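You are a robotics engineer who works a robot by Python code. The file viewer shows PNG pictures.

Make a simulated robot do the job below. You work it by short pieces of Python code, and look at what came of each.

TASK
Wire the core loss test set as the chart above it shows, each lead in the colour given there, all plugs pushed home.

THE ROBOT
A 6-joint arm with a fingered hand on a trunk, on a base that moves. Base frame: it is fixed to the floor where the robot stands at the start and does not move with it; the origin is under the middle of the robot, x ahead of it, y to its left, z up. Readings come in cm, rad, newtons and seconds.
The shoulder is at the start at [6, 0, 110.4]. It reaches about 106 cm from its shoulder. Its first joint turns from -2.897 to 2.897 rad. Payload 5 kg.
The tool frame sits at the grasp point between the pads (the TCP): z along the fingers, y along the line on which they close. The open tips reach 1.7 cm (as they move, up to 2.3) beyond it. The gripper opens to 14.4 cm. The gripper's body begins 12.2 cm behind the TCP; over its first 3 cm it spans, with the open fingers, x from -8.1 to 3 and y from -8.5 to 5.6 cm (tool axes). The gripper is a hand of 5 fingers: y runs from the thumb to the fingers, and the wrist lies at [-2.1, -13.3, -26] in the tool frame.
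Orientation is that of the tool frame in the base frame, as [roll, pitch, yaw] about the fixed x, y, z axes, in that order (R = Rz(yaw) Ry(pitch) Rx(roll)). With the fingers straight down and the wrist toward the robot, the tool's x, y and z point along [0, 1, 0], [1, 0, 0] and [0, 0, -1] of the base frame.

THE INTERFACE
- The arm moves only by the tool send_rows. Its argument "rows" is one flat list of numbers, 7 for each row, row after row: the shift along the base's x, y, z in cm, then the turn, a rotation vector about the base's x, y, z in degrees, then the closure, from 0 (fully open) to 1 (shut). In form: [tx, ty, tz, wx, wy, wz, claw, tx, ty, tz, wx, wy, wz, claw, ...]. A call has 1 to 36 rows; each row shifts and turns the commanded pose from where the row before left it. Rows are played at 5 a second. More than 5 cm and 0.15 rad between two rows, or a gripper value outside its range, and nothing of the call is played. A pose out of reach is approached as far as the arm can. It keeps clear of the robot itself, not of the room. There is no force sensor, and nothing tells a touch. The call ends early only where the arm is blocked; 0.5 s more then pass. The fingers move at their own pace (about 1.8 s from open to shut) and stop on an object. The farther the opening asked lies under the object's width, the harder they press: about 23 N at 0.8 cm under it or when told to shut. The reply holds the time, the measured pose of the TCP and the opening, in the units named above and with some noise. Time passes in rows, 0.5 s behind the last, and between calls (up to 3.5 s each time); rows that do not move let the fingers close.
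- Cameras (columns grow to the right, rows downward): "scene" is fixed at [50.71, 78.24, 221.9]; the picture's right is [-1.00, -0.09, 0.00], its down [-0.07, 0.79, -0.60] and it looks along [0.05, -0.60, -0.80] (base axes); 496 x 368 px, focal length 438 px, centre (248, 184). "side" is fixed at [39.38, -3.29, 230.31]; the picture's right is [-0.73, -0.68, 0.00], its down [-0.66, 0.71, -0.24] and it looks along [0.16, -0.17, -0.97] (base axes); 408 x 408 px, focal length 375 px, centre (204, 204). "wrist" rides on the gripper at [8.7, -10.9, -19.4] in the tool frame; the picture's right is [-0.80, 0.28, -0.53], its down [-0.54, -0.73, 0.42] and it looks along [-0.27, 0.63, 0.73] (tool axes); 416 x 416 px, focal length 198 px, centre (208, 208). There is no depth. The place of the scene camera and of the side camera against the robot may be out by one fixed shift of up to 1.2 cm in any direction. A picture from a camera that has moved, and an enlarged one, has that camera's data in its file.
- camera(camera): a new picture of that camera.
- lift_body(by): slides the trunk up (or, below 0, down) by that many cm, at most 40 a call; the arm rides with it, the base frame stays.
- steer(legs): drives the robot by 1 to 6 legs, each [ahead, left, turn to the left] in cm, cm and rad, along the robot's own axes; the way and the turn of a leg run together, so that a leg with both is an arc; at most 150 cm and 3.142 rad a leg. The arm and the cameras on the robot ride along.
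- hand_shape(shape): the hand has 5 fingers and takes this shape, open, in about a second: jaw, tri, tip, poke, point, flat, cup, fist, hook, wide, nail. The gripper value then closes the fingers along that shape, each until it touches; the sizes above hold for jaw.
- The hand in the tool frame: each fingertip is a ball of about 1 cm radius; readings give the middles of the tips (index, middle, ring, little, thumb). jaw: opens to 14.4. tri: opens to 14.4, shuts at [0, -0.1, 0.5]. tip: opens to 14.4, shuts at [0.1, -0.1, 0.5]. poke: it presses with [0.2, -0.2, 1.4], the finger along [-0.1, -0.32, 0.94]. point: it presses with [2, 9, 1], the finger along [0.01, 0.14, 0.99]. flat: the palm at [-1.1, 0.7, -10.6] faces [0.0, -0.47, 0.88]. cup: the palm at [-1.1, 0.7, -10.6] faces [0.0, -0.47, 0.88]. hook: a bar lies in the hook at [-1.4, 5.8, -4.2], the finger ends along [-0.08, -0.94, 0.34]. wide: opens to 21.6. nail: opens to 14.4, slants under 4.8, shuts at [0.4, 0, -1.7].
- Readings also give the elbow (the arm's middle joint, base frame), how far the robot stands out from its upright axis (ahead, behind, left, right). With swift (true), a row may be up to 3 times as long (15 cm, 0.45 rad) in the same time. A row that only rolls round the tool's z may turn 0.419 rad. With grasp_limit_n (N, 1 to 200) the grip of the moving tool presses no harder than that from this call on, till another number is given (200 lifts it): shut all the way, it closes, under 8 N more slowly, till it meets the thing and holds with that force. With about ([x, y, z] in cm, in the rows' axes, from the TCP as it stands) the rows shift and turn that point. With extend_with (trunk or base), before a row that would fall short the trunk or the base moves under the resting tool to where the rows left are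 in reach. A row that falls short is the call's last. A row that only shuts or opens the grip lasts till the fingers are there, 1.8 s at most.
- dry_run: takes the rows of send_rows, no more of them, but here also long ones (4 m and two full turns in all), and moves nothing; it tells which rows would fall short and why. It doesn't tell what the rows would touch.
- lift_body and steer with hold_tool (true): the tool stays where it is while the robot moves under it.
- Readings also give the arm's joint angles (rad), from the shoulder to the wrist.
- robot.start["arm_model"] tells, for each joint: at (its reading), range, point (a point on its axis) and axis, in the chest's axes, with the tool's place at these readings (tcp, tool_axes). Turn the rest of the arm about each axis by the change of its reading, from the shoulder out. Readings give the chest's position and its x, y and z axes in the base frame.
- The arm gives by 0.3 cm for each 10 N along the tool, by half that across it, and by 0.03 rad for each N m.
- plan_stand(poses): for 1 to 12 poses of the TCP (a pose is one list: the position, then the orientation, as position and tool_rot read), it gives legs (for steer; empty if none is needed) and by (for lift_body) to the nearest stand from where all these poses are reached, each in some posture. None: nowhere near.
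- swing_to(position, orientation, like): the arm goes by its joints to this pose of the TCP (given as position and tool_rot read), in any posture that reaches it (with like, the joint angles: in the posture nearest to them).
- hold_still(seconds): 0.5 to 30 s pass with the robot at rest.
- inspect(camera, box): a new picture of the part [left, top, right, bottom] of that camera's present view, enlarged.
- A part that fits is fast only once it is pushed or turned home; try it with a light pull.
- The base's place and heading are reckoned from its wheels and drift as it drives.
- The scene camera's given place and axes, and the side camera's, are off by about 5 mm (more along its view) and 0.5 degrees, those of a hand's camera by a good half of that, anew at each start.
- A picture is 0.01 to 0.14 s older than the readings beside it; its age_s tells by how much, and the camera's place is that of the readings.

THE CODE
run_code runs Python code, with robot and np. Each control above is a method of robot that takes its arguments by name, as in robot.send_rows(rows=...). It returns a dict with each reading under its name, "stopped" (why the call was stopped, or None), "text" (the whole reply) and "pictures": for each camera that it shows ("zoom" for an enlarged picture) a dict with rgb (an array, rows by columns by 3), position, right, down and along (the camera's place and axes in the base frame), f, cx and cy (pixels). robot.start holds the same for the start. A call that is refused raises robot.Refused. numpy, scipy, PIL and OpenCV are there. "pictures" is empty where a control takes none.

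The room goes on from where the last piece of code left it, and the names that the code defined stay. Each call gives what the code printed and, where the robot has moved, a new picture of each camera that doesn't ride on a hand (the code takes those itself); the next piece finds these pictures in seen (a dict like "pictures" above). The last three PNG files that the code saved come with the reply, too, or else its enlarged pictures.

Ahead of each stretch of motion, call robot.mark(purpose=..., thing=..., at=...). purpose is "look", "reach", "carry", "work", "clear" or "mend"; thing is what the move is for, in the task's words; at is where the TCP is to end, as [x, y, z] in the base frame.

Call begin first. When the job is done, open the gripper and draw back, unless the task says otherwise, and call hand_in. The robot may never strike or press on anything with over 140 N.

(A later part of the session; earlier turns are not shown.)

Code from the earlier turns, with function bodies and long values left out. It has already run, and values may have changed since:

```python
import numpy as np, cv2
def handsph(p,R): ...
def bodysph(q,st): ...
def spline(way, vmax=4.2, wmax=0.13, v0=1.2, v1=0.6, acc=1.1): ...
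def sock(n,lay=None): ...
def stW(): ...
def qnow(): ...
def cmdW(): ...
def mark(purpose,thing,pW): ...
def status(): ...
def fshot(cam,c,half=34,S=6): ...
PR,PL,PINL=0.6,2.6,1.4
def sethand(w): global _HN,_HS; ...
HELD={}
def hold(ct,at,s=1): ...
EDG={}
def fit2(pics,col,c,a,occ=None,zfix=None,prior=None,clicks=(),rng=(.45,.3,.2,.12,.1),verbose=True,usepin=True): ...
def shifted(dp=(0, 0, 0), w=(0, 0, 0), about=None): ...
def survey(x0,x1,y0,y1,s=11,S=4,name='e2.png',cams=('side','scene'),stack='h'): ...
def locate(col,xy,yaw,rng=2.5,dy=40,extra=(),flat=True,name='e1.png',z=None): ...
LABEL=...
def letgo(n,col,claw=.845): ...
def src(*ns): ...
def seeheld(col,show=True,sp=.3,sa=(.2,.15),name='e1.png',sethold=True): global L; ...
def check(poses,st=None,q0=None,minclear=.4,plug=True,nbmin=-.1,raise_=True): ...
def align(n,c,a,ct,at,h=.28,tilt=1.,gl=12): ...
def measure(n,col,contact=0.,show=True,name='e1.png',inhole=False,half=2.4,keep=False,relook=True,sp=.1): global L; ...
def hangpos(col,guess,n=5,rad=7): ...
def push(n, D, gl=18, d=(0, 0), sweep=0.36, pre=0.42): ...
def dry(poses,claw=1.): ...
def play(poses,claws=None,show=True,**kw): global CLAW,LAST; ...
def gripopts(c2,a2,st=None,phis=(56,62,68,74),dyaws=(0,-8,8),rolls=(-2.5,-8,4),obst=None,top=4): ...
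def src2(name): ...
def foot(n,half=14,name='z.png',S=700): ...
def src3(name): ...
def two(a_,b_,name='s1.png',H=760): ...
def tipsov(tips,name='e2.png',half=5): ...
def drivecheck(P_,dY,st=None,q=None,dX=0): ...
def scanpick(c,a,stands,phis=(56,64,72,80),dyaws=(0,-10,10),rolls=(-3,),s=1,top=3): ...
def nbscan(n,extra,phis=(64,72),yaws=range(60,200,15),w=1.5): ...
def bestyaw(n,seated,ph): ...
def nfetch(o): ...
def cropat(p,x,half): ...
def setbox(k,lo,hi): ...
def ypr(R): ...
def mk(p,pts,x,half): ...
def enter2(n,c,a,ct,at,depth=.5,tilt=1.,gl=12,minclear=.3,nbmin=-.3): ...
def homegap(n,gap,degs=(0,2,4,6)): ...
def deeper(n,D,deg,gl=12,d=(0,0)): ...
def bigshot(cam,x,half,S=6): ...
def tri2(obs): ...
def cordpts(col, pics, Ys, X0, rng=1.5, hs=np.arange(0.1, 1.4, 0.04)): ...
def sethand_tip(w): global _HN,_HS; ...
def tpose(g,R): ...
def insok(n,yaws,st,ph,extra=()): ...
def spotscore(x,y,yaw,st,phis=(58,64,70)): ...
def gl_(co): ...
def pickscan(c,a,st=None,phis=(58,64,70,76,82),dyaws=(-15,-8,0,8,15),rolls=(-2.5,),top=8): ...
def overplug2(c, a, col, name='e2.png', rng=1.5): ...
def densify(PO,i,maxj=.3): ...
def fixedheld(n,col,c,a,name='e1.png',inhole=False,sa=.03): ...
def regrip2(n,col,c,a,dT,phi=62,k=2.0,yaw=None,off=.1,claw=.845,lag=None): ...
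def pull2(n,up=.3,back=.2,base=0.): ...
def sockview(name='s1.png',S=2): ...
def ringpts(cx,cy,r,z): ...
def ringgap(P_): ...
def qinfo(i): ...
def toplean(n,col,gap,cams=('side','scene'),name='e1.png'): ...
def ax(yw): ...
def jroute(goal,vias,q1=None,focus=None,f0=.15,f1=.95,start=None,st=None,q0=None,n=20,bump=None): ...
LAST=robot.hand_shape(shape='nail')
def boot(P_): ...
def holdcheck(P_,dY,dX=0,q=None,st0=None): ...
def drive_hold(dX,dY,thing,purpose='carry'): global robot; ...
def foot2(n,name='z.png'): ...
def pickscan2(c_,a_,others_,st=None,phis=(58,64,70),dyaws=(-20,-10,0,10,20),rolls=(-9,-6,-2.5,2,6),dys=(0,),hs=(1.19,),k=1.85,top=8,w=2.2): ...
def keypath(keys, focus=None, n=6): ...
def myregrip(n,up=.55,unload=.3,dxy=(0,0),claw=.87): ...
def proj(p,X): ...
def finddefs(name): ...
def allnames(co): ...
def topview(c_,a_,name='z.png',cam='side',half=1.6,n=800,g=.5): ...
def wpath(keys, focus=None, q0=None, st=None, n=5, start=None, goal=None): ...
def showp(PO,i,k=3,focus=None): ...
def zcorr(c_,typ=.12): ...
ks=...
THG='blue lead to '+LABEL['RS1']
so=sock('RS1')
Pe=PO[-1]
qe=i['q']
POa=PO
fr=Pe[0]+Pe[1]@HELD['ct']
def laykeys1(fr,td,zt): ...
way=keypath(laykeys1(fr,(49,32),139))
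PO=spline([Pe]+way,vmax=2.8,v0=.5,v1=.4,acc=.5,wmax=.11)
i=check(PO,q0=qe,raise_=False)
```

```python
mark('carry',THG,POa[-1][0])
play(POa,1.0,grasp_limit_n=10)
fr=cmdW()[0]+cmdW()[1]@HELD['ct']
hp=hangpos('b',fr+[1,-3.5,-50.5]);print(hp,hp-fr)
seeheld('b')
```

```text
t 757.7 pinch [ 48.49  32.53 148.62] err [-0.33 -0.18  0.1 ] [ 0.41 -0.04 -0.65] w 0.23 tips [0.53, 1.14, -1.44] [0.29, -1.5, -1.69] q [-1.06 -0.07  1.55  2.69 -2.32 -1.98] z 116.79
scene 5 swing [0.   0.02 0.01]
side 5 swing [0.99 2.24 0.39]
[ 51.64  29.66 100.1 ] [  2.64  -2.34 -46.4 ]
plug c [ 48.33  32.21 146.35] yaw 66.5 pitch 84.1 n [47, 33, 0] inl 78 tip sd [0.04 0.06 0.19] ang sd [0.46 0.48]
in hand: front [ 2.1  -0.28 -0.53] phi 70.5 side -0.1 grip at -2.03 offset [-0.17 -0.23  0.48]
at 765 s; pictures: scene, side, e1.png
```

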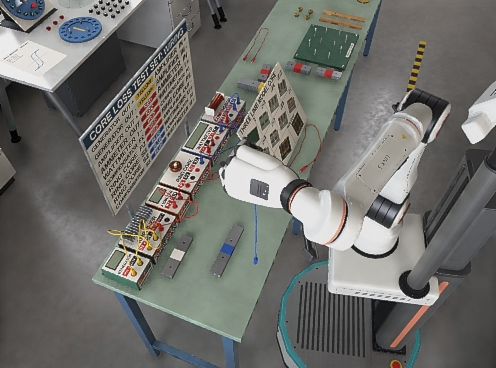

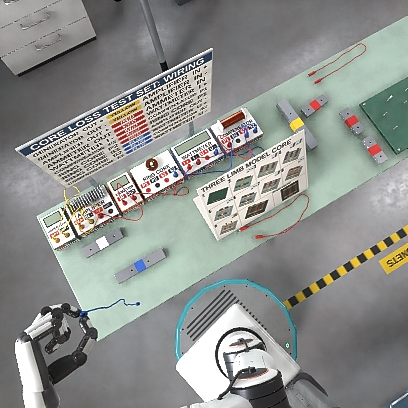

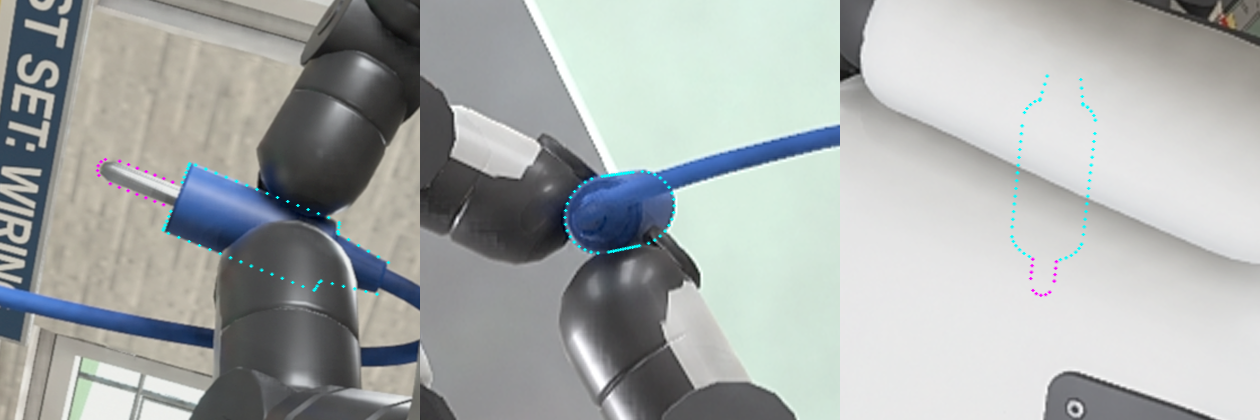

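```python
hold(np.array([2.08,-.28,-.5]),np.array([np.sin(np.radians(70)),0,np.cos(np.radians(70))]))
sethand(.5);fr=cmdW()[0]+cmdW()[1]@HELD['ct'];y0_=ypr(cmdW()[1]);print(y0_)
keys=[(fr,110,86),([47.8,31.2,137.5],110,88),([50.3,28.8,132.5],106,89),([60,20,122.5],102,90),([70.5,11,112.5],111,90),([79.5,2.6,102.5],127,90),([82.8,-.6,97.3],133,90),(so+[.2,.1,2.4],133,90)]
way=keypath(keys)
PO=spline([cmdW()]+way,vmax=2.8,v0=.5,v1=.4,acc=.5,wmax=.11);i=check(PO,raise_=False);showp(PO,i,4,HELD['ct']);dry(PO)
if i['lim']>.08 and i['clear'][0]>2.5 and min(q[1] for q in i['qs'])>-.33:
    mark('carry',THG,PO[-1][0])
    play(PO,1.0,grasp_limit_n=10)
    survey(42,92,-14,38,s=13)
    r_=measure('RS1','b');foot2('RS1')
```

```text
(110, 84, -4)
n 33 lim 0.13 man 9.2 jump 0.18 clear 3.2 index-ring@32 seated 2.6 plug 1.0
[ 49.  32. 146.] (110, 86, -2) [-1.06 -0.06  1.55  2.7  -2.3  -2.02] 33.9 upper-table
[ 48.  31. 139.] (110, 88, 0) [-1.06 -0.09  1.76  2.71 -2.24 -1.92] 33.9 upper-table
[ 52.  27. 130.] (105, 89, 0) [-0.91 -0.06  1.96  2.6  -2.05 -1.85] 33.9 upper-table
[ 59.  21. 124.] (102, 90, 0) [-0.7  -0.02  2.08  2.39 -1.78 -1.89] 30.6 index-chart
[ 66.  15. 117.] (105, 90, 0) [-0.48  0.04  2.19  2.07 -1.45 -1.9 ] 22.6 thumb-card
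[ 72.  10. 111.] (113, 90, 0) [-0.24  0.13  2.28  1.6  -1.13 -1.78] 14.5 thumb-card
[ 78.   4. 104.] (125, 90, 0) [ 0.04  0.29  2.29  0.91 -0.96 -1.44] 8.7 thumb-card
[82. -0. 98.] (133, 90, 0) [ 0.23  0.49  2.21  0.45 -1.   -1.17] 6.4 thumb-card
[84. -1. 95.] (133, 90, 0) [ 0.25  0.6   2.16  0.44 -1.07 -1.13] 3.2 index-ring
every row is in reach
fingertips at the last pose, as now bent (base frame): [[81.5, -25.3, 96.5], [77.8, -20.5, 100.4], [77.5, -20.6, 103.0], [77.3, -20.6, 104.8], [79.0, -26.2, 96.7]]
t 772.4 pinch [83.23 -0.59 96.78] err [-0.12 -0.13  0.24] [-0.04  0.11 -0.64] w 0.26 tips [0.53, 1.14, -1.44] [0.34, -1.5, -1.81] q [ 0.25  0.59  2.17  0.46 -1.07 -1.13] z 116.78
sockets 3 / 3 dvW [0.   0.28 0.22] [-0.06 -0.17  0.3 ] med 0.2
n [58, 25, 0] inl 81 dw [ 0.19 -0.07  0.  ] | in hand [ 2.02 -0.21 -0.36] phi 69.7 side -1.1 moved tip [-0.06  0.04  0.14] | tip-sock [0.57 0.34 1.3 ] sd [0.09 0.03] gap 2.70 lean [0.4  0.98]
at 772 s; pictures: scene, side, e2.png, e1.png, z.png
```

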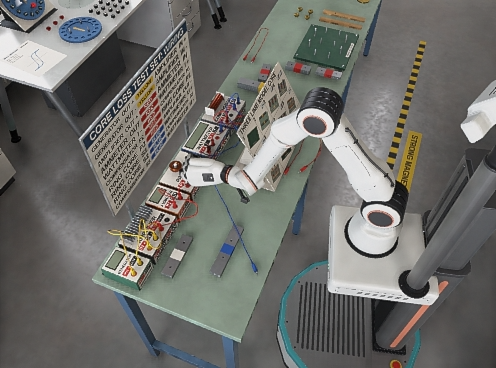

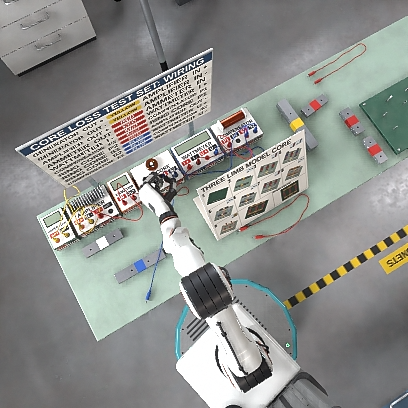

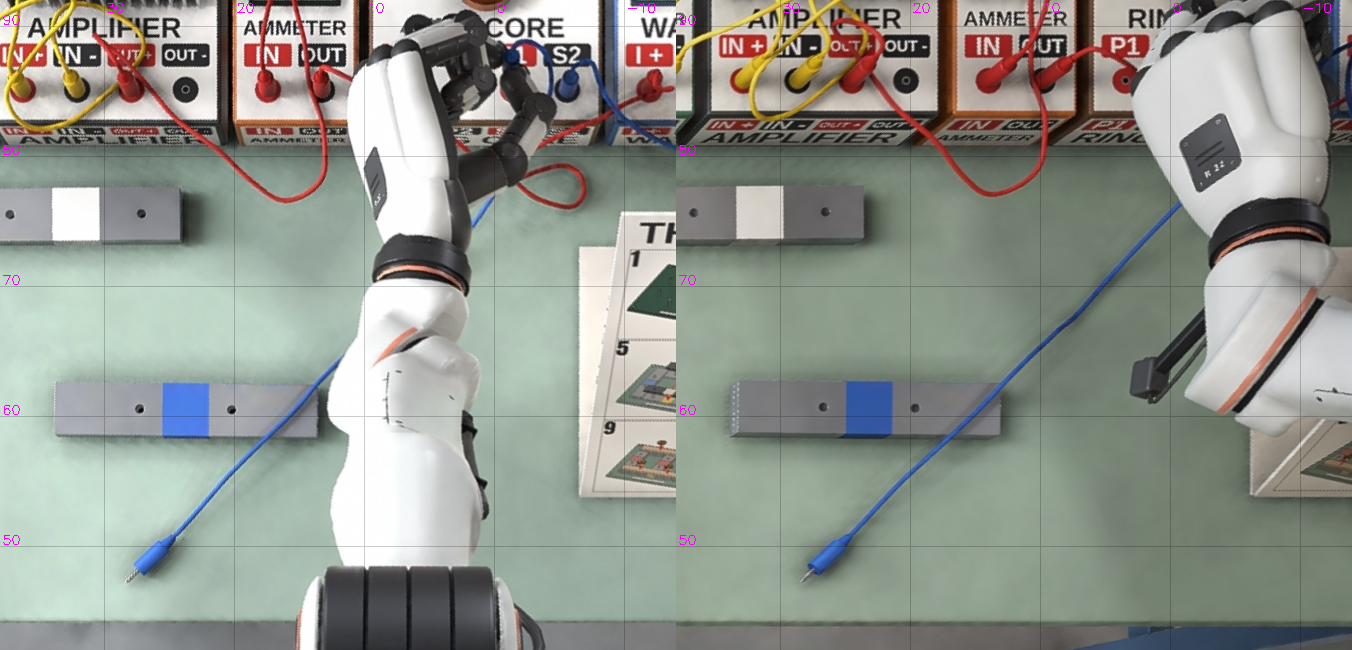

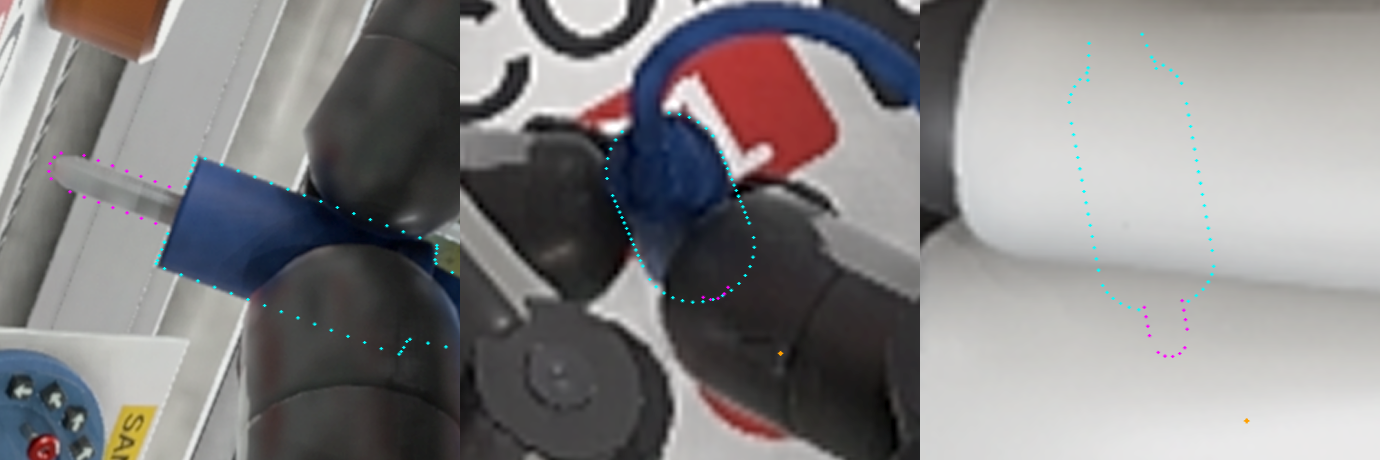

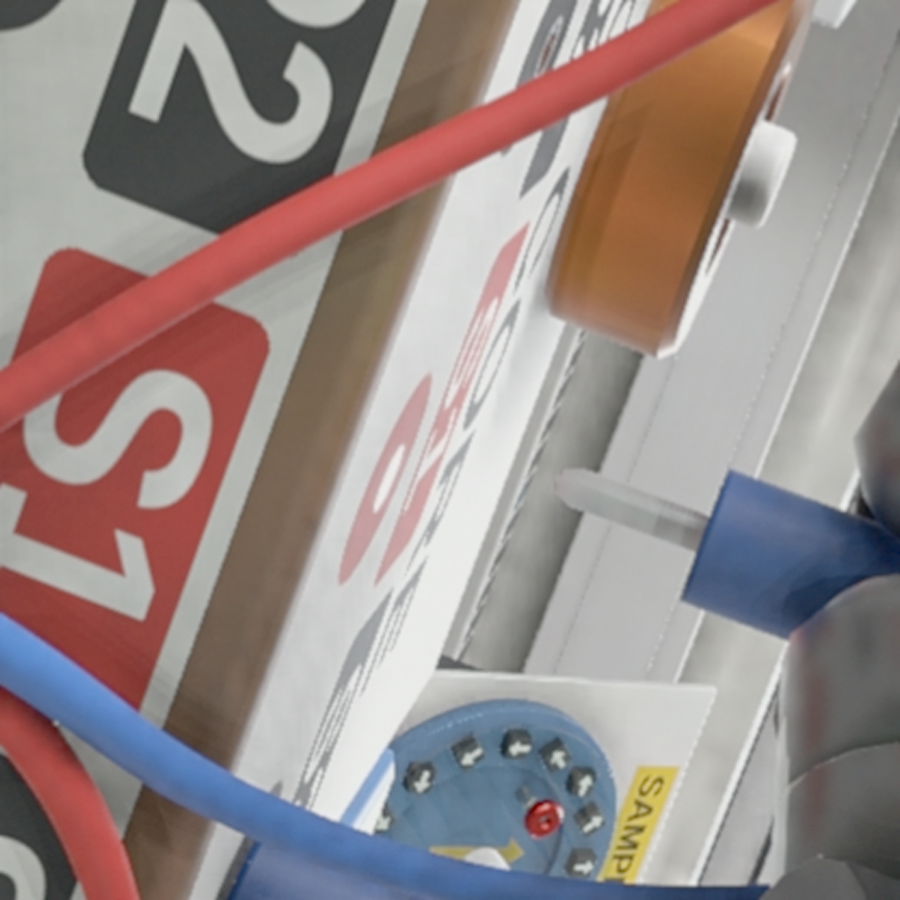

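```python
c,a,ct,at=r_
align('RS1',c,a,ct,at,h=.35)
r_=measure('RS1','b');foot2('RS1','e3.png');topview(r_[0],r_[1])
```

```text
n 3 lim 0.38 man 10.9 jump 0.02 clear 3.1 index-ring@2 seated 2.3 plug 9.0
t 773.3 pinch [82.35 -1.14 95.78] err [-0.41 -0.27  0.17] [ 0.48  0.02 -0.53] w 0.21 tips [0.53, 1.14, -1.44] [0.33, -1.38, -1.78] q [ 0.26  0.6   2.19  0.44 -1.11 -1.08] z 116.78
sockets 1 / 1 dvW [ 0.02  0.18 -0.4 ] [0.13 0.16 0.26] med 0.8
n [58, 24, 0] inl 76 dw [ 0.06 -0.04  0.  ] | in hand [ 2.   -0.19 -0.29] phi 70.4 side -1.7 moved tip [-0.02  0.01  0.06] | tip-sock [-0.07 -0.13 -0.42] sd [0.1  0.03] gap 0.98 lean [ 1.27 -0.18]
px per mm X [-12.09 -20.59] Y [-21.88  12.06]
at 773 s; pictures: scene, side, e1.png, e3.png, z.png
```

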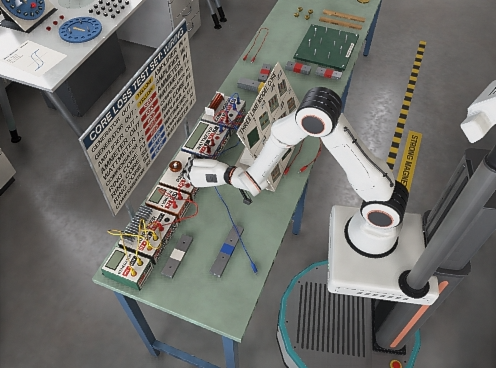

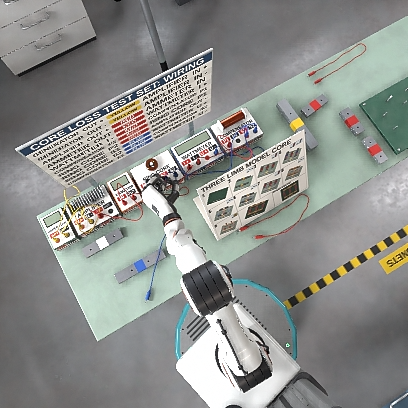

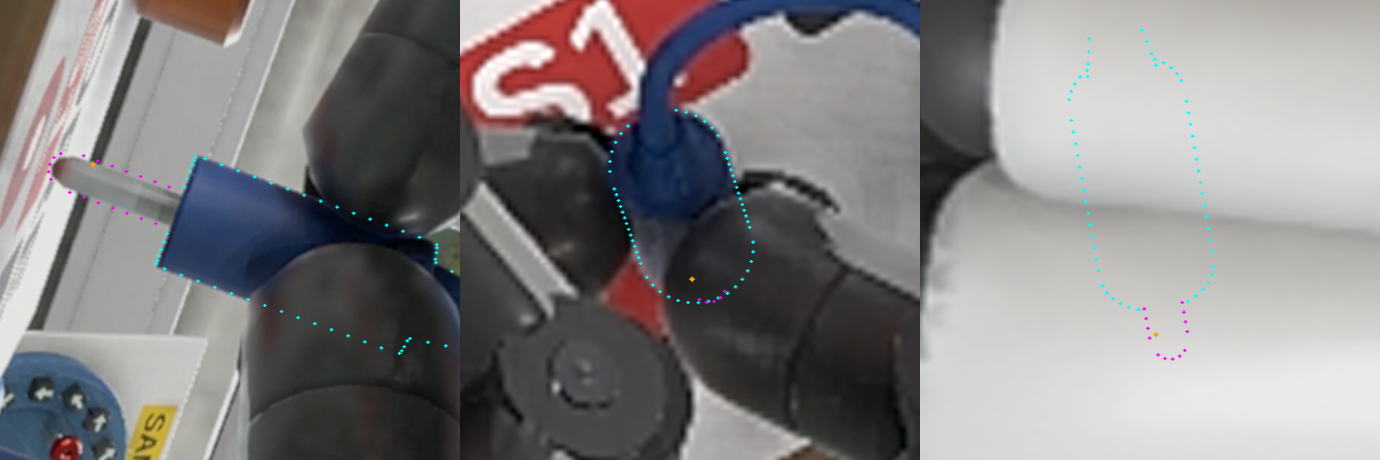

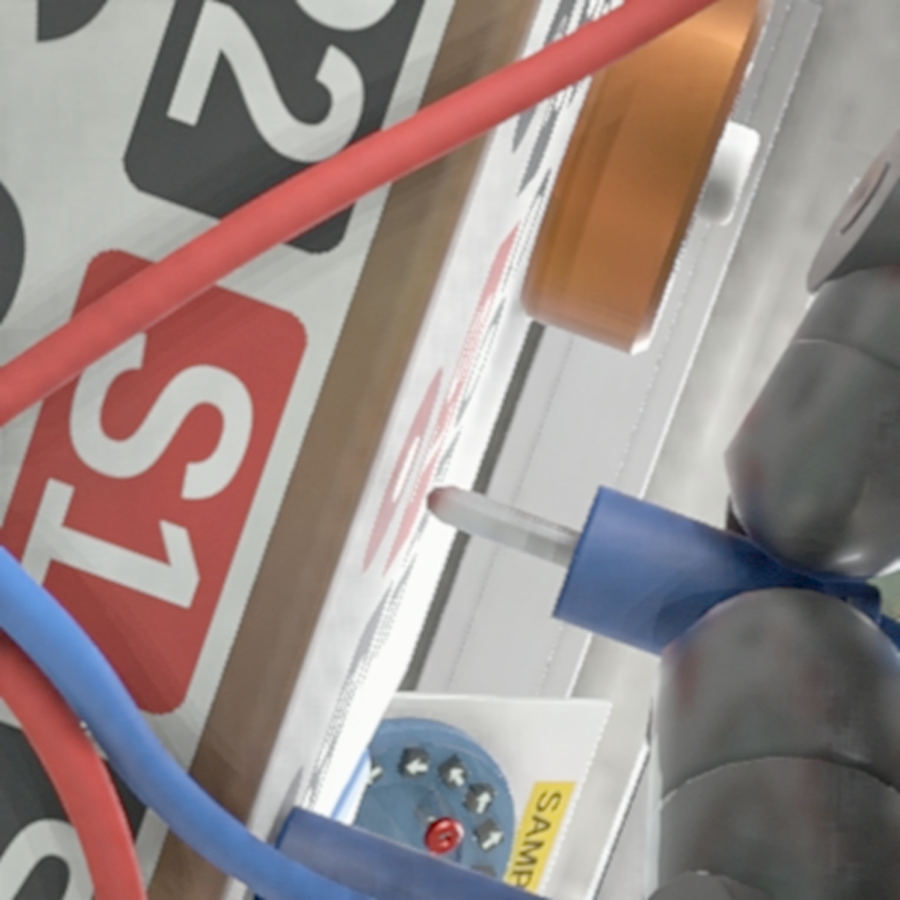

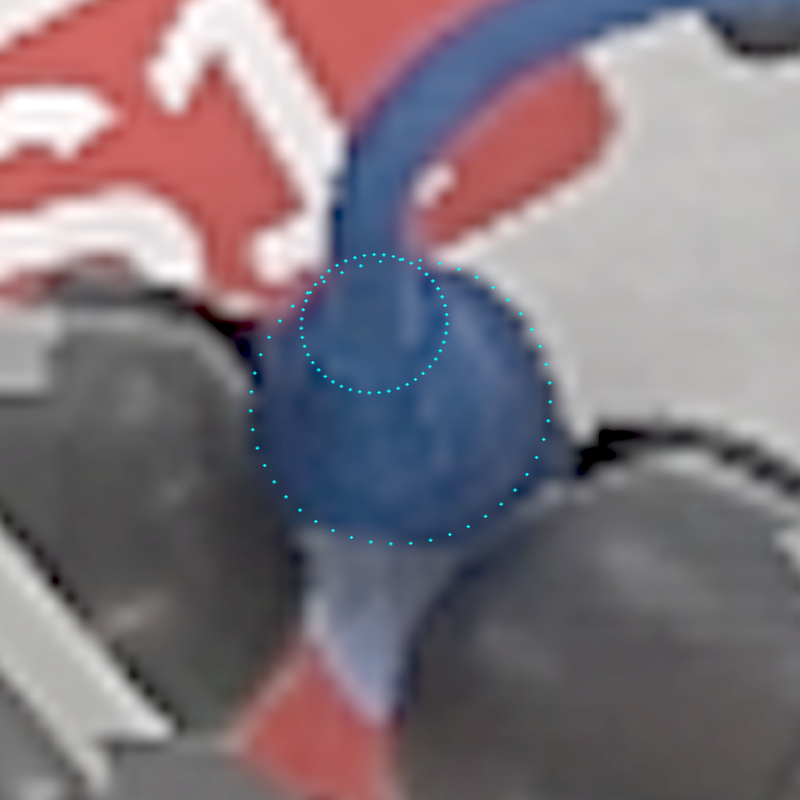

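```python
c,a,ct,at=r_
c=so+[-.30,-.16,.26]-PINL*a
mark('work','plug into '+LABEL['RS1'],cmdW()[0]+[.3,.16,0])
play([shifted([.2,.1,.03]),shifted([.3,.16,.02])],1.0,grasp_limit_n=12)
c=c+[.3,.16,.02]
def sidefit(n,col,c_,a_,name='e1.png'):
    # side camera only, height and lean held
    so_=sock(n);P=[fshot('side',c_-1.3*a_)];pc,Rc=cmdW();ft=np.array(LAST['fingertips']);sethand(ft[0,1]-ft[4,1]-2.0)
    oc=np.vstack([handsph(c_-Rc@HELD['ct'],Rc),bodysph(qnow(),stW())[0]]);oc[:,3]-=.12
    c5,a5=fit2(P,col,c_,a_,occ=oc,prior=lambda c,a:np.r_[(a-a_)[:2]/.004,(c[2]-c_[2])/.01],usepin=False,verbose=False,rng=(.35,.25,.15,.1))
    print('n',[len(o[0]) for o in EDG['obs']],'tip-sock',c5+PINL*a5-so_);return c5,a5
hold(ct,at,1);c,a=sidefit('RS1','b',c,a);topview(c,a);foot2('RS1','e3.png')
```

```text
t 774.1 pinch [82.92 -0.91 95.91] err [-0.14 -0.21  0.28] [ 0.37  0.06 -0.74] w 0.2 tips [0.53, 1.14, -1.44] [0.32, -1.59, -1.69] q [ 0.26  0.61  2.17  0.44 -1.1  -1.08] z 116.78
n [24] tip-sock [0.16 0.13 0.28]
px per mm X [-12.07 -20.58] Y [-21.89  12.06]
at 774 s; pictures: scene, side, z.png, e3.png
```

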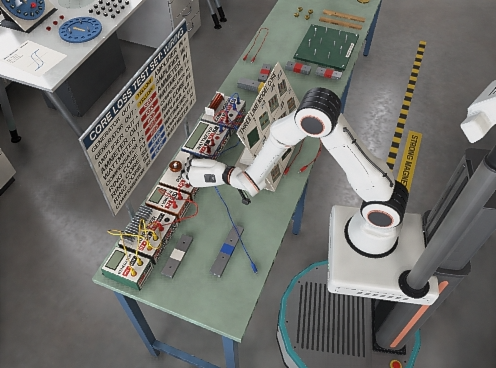

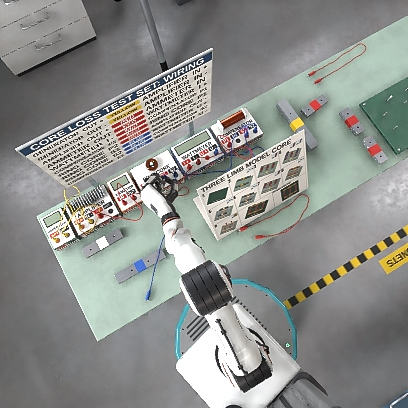

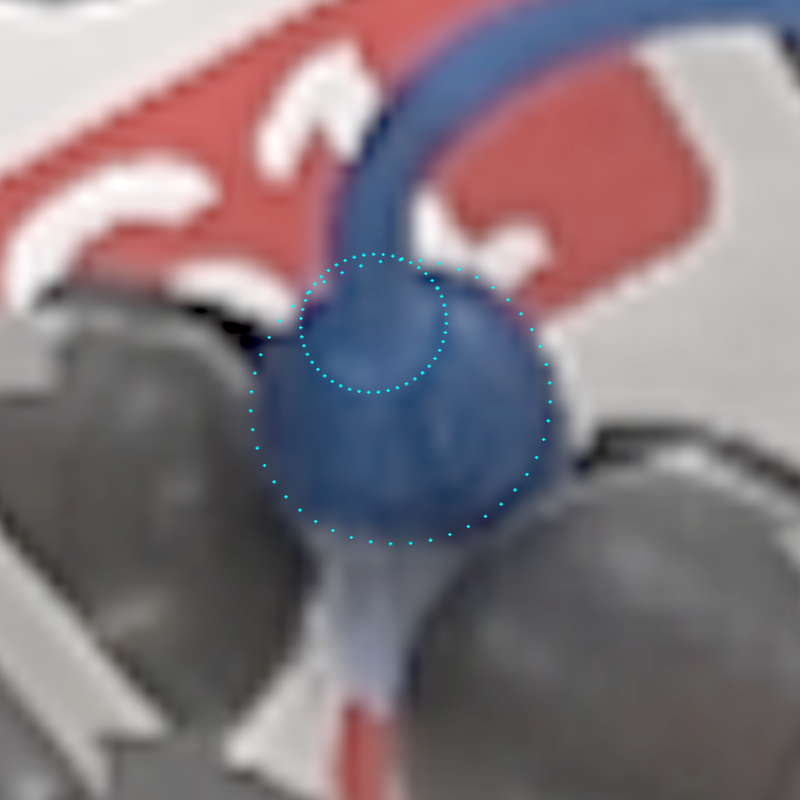

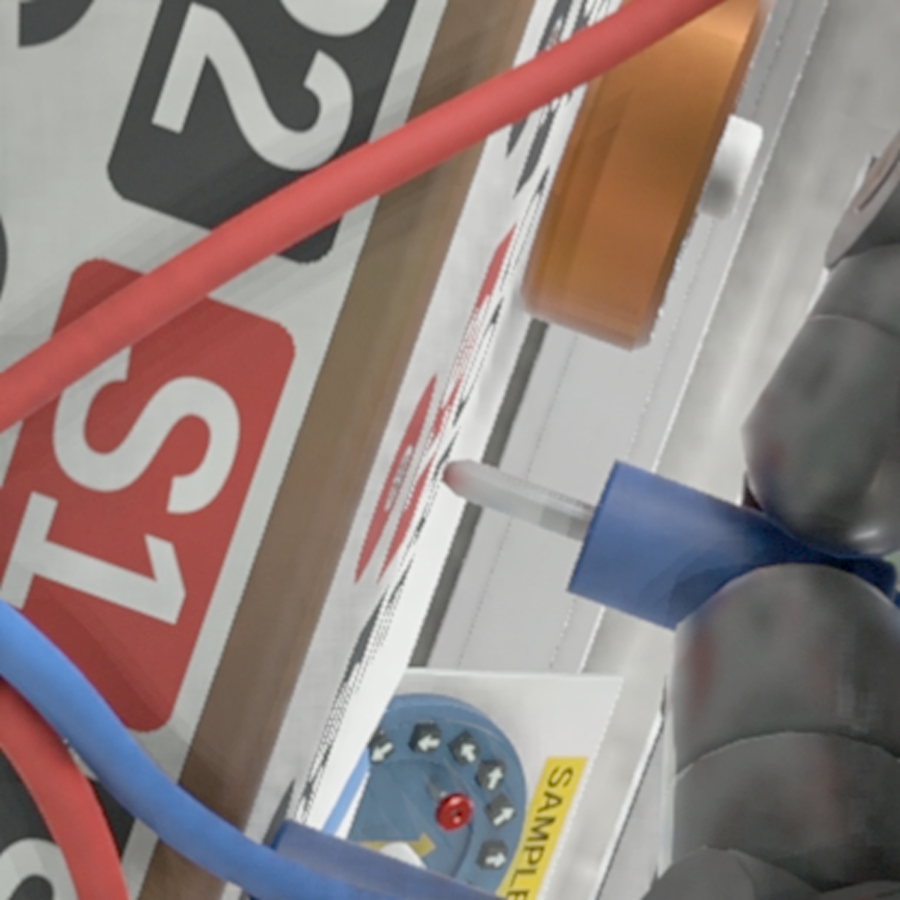

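```python
r_=measure('RS1','b')
c,a,ct,at=r_;tipo=c+PINL*a-so
if abs(tipo[2]-.35)>.12:
    print('fit not trusted');c=so+[.11,.16,.35]-PINL*a
else:c=c+[(.11-tipo[0])*.5,(.16-tipo[1])*.5,0]
enter2('RS1',c,a,ct,at)
foot2('RS1')
```

```text
sockets 1 / 1 dvW [0.06 0.19 0.15] [-0.08 -0.14  0.33] med 0.7
n [60, 24, 0] inl 80 dw [-0.01 -0.    0.  ] | in hand [ 2.   -0.18 -0.29] phi 69.7 side -0.8 moved tip [-0.01  0.03  0.01] | tip-sock [0.24 0.12 0.29] sd [0.1  0.03] gap 1.69 lean [-0.17 -0.15]
n 4 lim 0.39 man 11.0 jump 0.01 clear 2.7 index-ring@3 seated 2.1 plug 9.0
t 775.2 pinch [82.7  -1.05 95.02] err [-0.19 -0.22  0.2 ] [ 0.39 -0.24 -0.52] w 0.2 tips [0.53, 1.14, -1.44] [0.32, -1.59, -1.69] q [ 0.26  0.63  2.17  0.44 -1.13 -1.07] z 116.78
at 775 s; pictures: scene, side, e1.png, z.png
```

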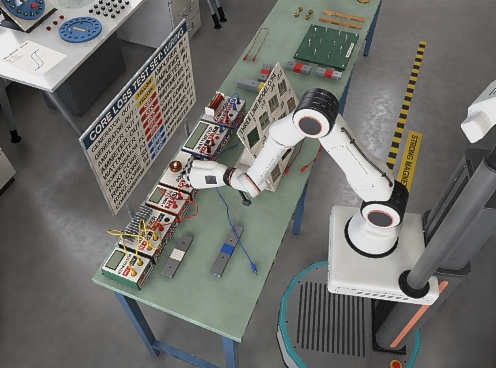

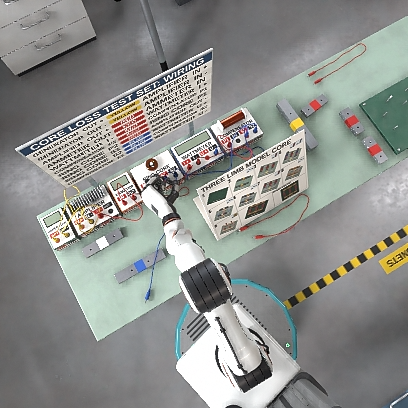

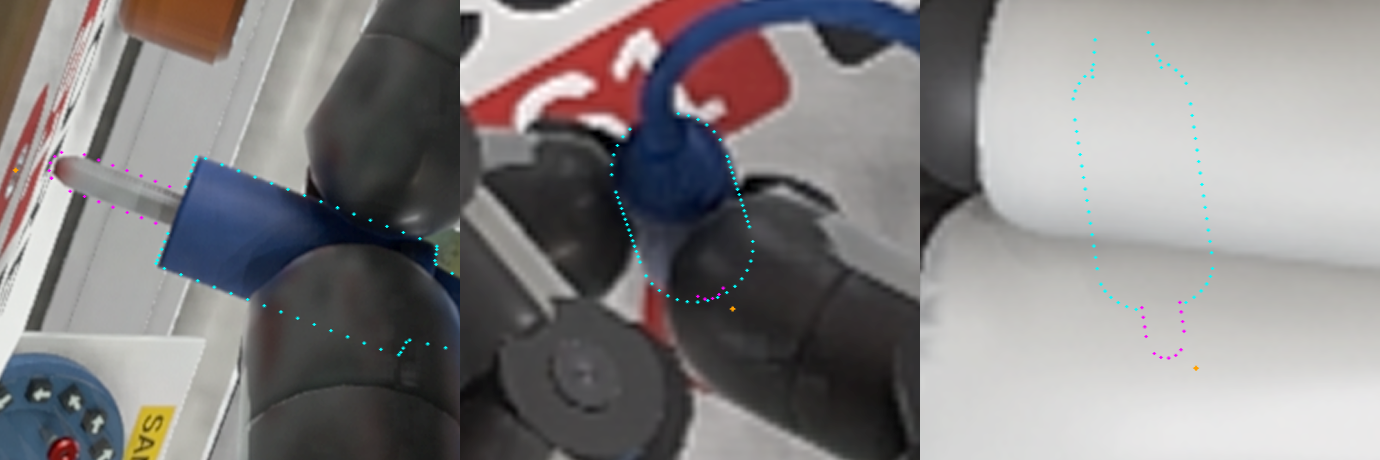

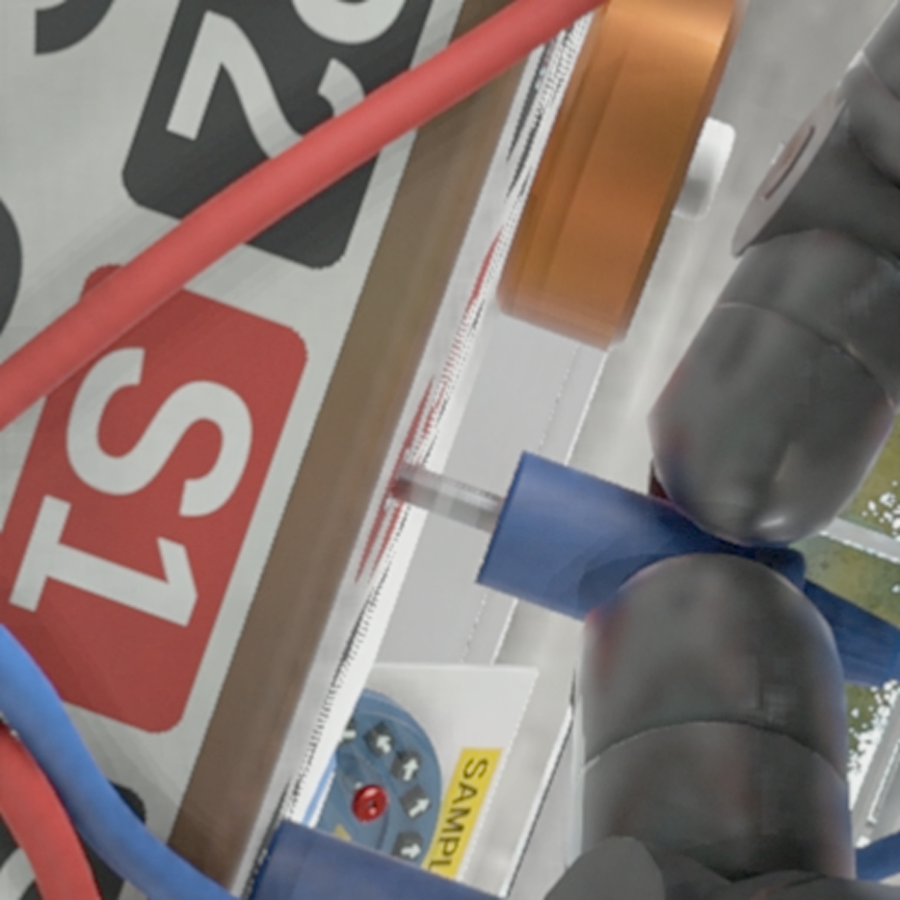

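```python
hold(ct,at,1)
push('RS1',1.15,gl=19,sweep=.22)
foot2('RS1')
c,a=toplean('RS1','b',0.1)
```

```text
t 776.9 pinch [82.71 -0.94 93.91] err [-0.02  0.05  0.66] [ 0.33 -0.16 -0.44] w 0.08 tips [0.53, 1.14, -1.44] [0.02, -1.53, -1.76] q [ 0.26  0.66  2.16  0.45 -1.16 -1.06] z 116.78
RS1 n [23, 0] gap 0.10 lean [ 0.26 -0.32]
at 777 s; pictures: scene, side, z.png, e1.png
```

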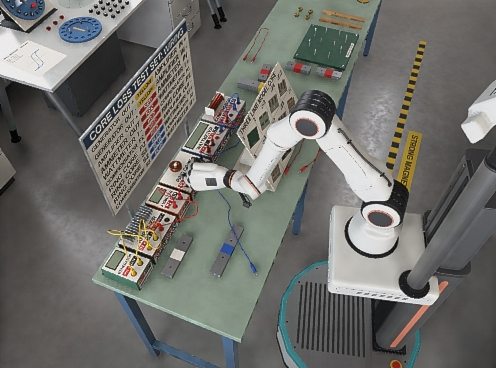

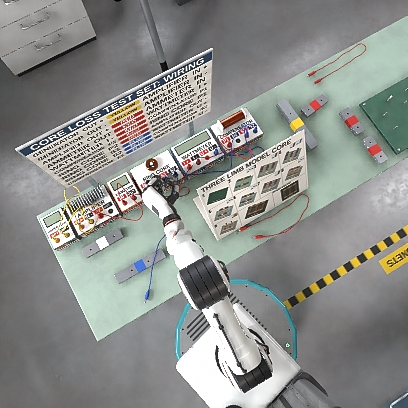

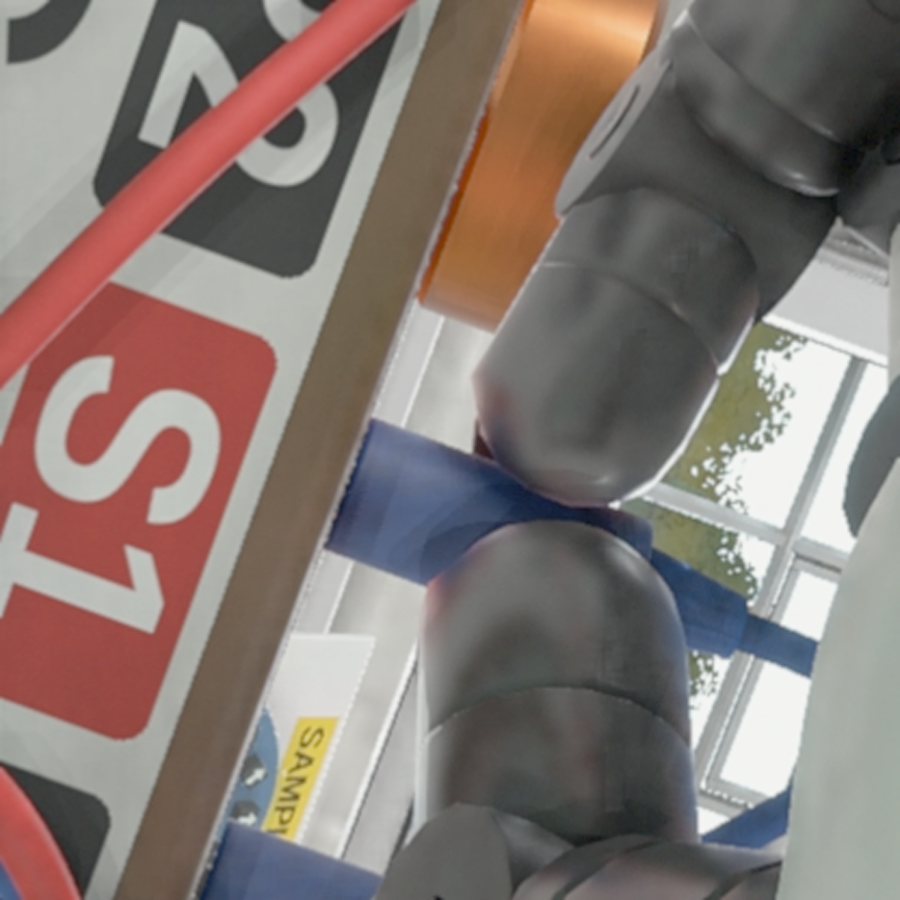

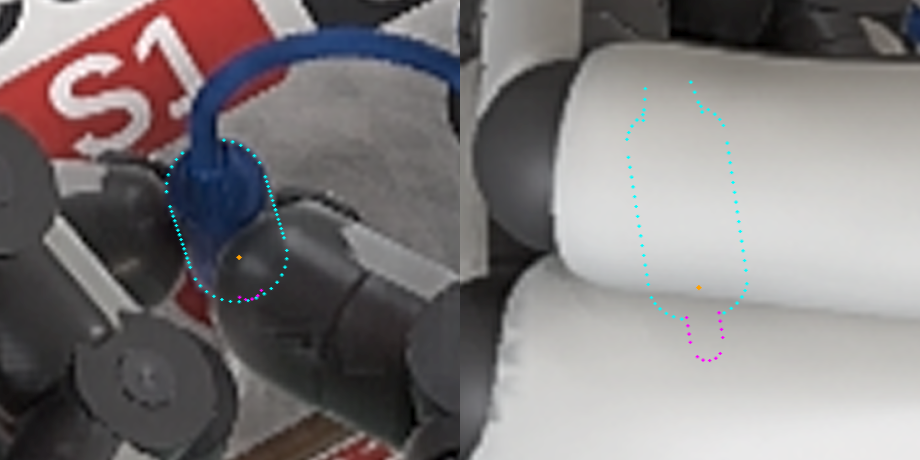

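```python
pull2('RS1',base=.2)
foot2('RS1')
cF,aF=locate('b',(48.2,27.4),137)
```

```text
t 778.0 pinch [82.62 -1.05 93.98] err [-0.25 -0.2  -0.04] [ 0.29  0.23 -0.38] w 0.12 tips [0.53, 1.14, -1.44] [0.31, -1.51, -1.68] q [ 0.26  0.65  2.17  0.45 -1.14 -1.07] z 116.77
plug c [48.45 27.66 86.64] yaw 135.7 pitch -0.4 n [75, 70] inl 145 tip sd [0.01 0.01 0.03] ang sd [0.26 0.48]
at 778 s; pictures: scene, side, z.png, e1.png
```

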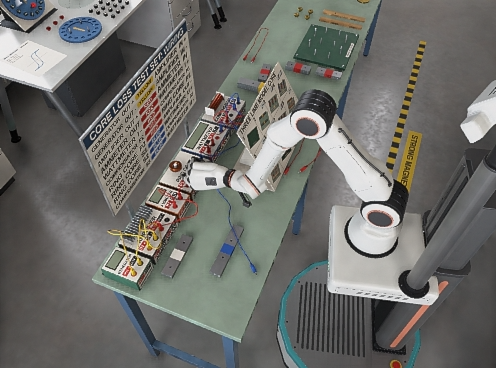

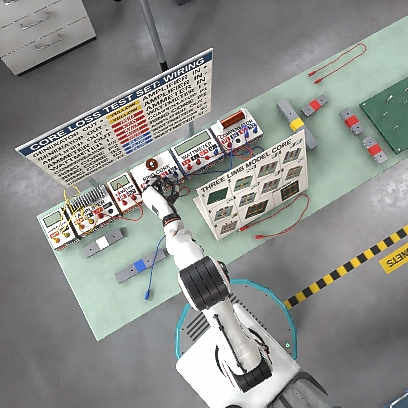

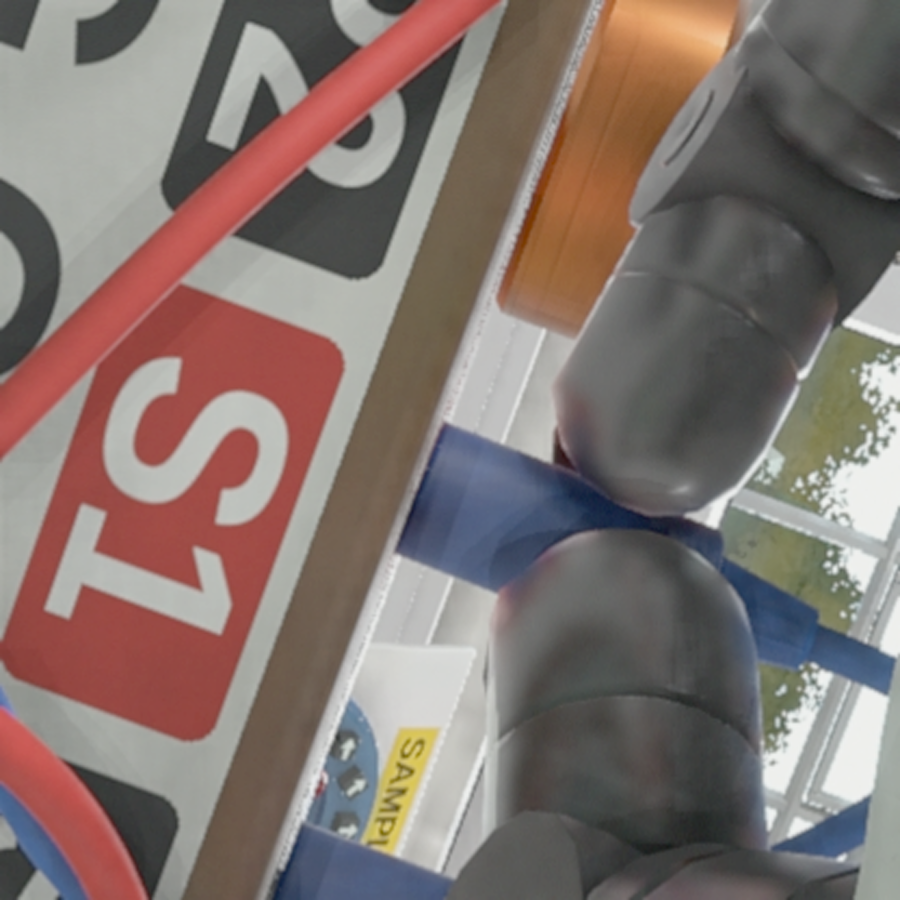

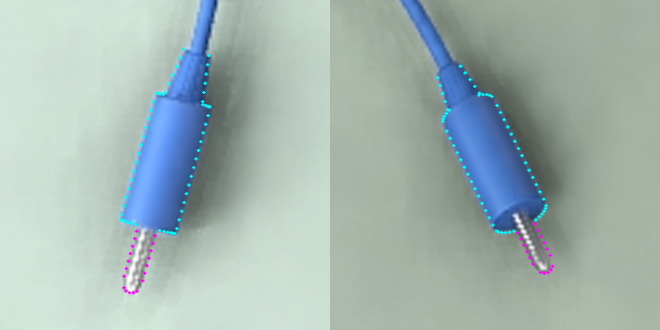

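```python
letgo('RS1','b');status()
st=stW();sethand(.5)
for ph in (58,64,70):
    insok('WU+',[60,65,70,75,80,85,90,100],st,ph)
for ph in (58,64,70):
    insok('WU+',[235,245,250,255,260],(11,-50,st[2],st[3]),ph)
so=sock('WU+')
pA=fshot('side',so+[0,0,1],half=26,S=6);pB=fshot('scene',so+[0,0,1],half=26,S=6)
two(pA['rgb'],pB['rgb'])
for nme in ('nbsph','insok','homegap'):
    d_=finddefs(nme);print(d_[-1][1] if d_ else src(nme))
```

```text
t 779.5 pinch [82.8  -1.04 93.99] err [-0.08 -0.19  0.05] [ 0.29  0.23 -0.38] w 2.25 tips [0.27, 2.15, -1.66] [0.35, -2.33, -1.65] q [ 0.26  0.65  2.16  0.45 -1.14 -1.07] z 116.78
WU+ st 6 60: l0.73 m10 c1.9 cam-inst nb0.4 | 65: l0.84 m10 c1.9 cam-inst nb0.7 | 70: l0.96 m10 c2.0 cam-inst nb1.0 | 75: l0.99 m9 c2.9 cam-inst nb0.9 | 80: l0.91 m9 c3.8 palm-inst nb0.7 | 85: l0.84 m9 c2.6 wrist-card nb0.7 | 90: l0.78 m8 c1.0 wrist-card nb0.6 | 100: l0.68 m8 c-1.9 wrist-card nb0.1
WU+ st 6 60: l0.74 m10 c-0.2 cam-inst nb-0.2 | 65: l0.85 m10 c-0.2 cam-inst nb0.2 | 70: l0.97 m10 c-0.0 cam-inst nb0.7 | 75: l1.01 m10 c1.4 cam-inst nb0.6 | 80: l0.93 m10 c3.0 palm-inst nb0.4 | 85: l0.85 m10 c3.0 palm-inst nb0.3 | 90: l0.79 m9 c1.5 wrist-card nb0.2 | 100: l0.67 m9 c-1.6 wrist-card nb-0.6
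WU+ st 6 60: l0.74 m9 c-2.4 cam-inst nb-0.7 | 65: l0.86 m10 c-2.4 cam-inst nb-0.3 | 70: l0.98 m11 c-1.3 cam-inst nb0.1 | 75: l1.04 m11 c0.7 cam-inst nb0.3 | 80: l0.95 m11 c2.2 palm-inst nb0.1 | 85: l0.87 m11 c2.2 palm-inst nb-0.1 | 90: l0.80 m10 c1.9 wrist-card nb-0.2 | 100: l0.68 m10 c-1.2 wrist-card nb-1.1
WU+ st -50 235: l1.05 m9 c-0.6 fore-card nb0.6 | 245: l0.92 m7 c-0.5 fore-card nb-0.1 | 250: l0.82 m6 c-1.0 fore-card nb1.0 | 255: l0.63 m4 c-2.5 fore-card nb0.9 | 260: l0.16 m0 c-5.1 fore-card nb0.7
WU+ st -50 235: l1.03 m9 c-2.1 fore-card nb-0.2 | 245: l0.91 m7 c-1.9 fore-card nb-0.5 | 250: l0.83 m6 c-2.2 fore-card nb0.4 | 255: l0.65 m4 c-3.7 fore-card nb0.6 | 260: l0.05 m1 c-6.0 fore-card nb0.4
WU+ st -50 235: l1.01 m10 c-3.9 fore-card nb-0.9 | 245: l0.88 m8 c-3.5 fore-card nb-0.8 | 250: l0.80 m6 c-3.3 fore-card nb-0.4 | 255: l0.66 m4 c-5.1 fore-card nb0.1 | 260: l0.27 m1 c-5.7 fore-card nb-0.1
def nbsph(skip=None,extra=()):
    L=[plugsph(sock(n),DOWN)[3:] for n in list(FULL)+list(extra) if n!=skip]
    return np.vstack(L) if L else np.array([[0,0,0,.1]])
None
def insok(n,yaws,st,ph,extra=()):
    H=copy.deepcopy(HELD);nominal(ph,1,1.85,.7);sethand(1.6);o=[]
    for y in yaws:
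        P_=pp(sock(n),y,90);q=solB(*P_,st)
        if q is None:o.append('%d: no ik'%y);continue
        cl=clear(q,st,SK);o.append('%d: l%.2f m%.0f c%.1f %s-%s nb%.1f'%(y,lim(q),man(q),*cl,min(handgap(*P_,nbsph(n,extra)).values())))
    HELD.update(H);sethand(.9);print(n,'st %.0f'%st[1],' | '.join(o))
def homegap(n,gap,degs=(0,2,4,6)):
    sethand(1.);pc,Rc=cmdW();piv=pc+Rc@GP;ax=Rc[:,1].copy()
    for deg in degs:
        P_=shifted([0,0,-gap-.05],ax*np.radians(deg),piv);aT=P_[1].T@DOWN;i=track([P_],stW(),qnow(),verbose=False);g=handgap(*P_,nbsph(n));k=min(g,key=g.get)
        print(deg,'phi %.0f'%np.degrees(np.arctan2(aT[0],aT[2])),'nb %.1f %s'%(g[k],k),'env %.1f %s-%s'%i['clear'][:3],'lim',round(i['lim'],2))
at 780 s; pictures: scene, side, s1.png
```

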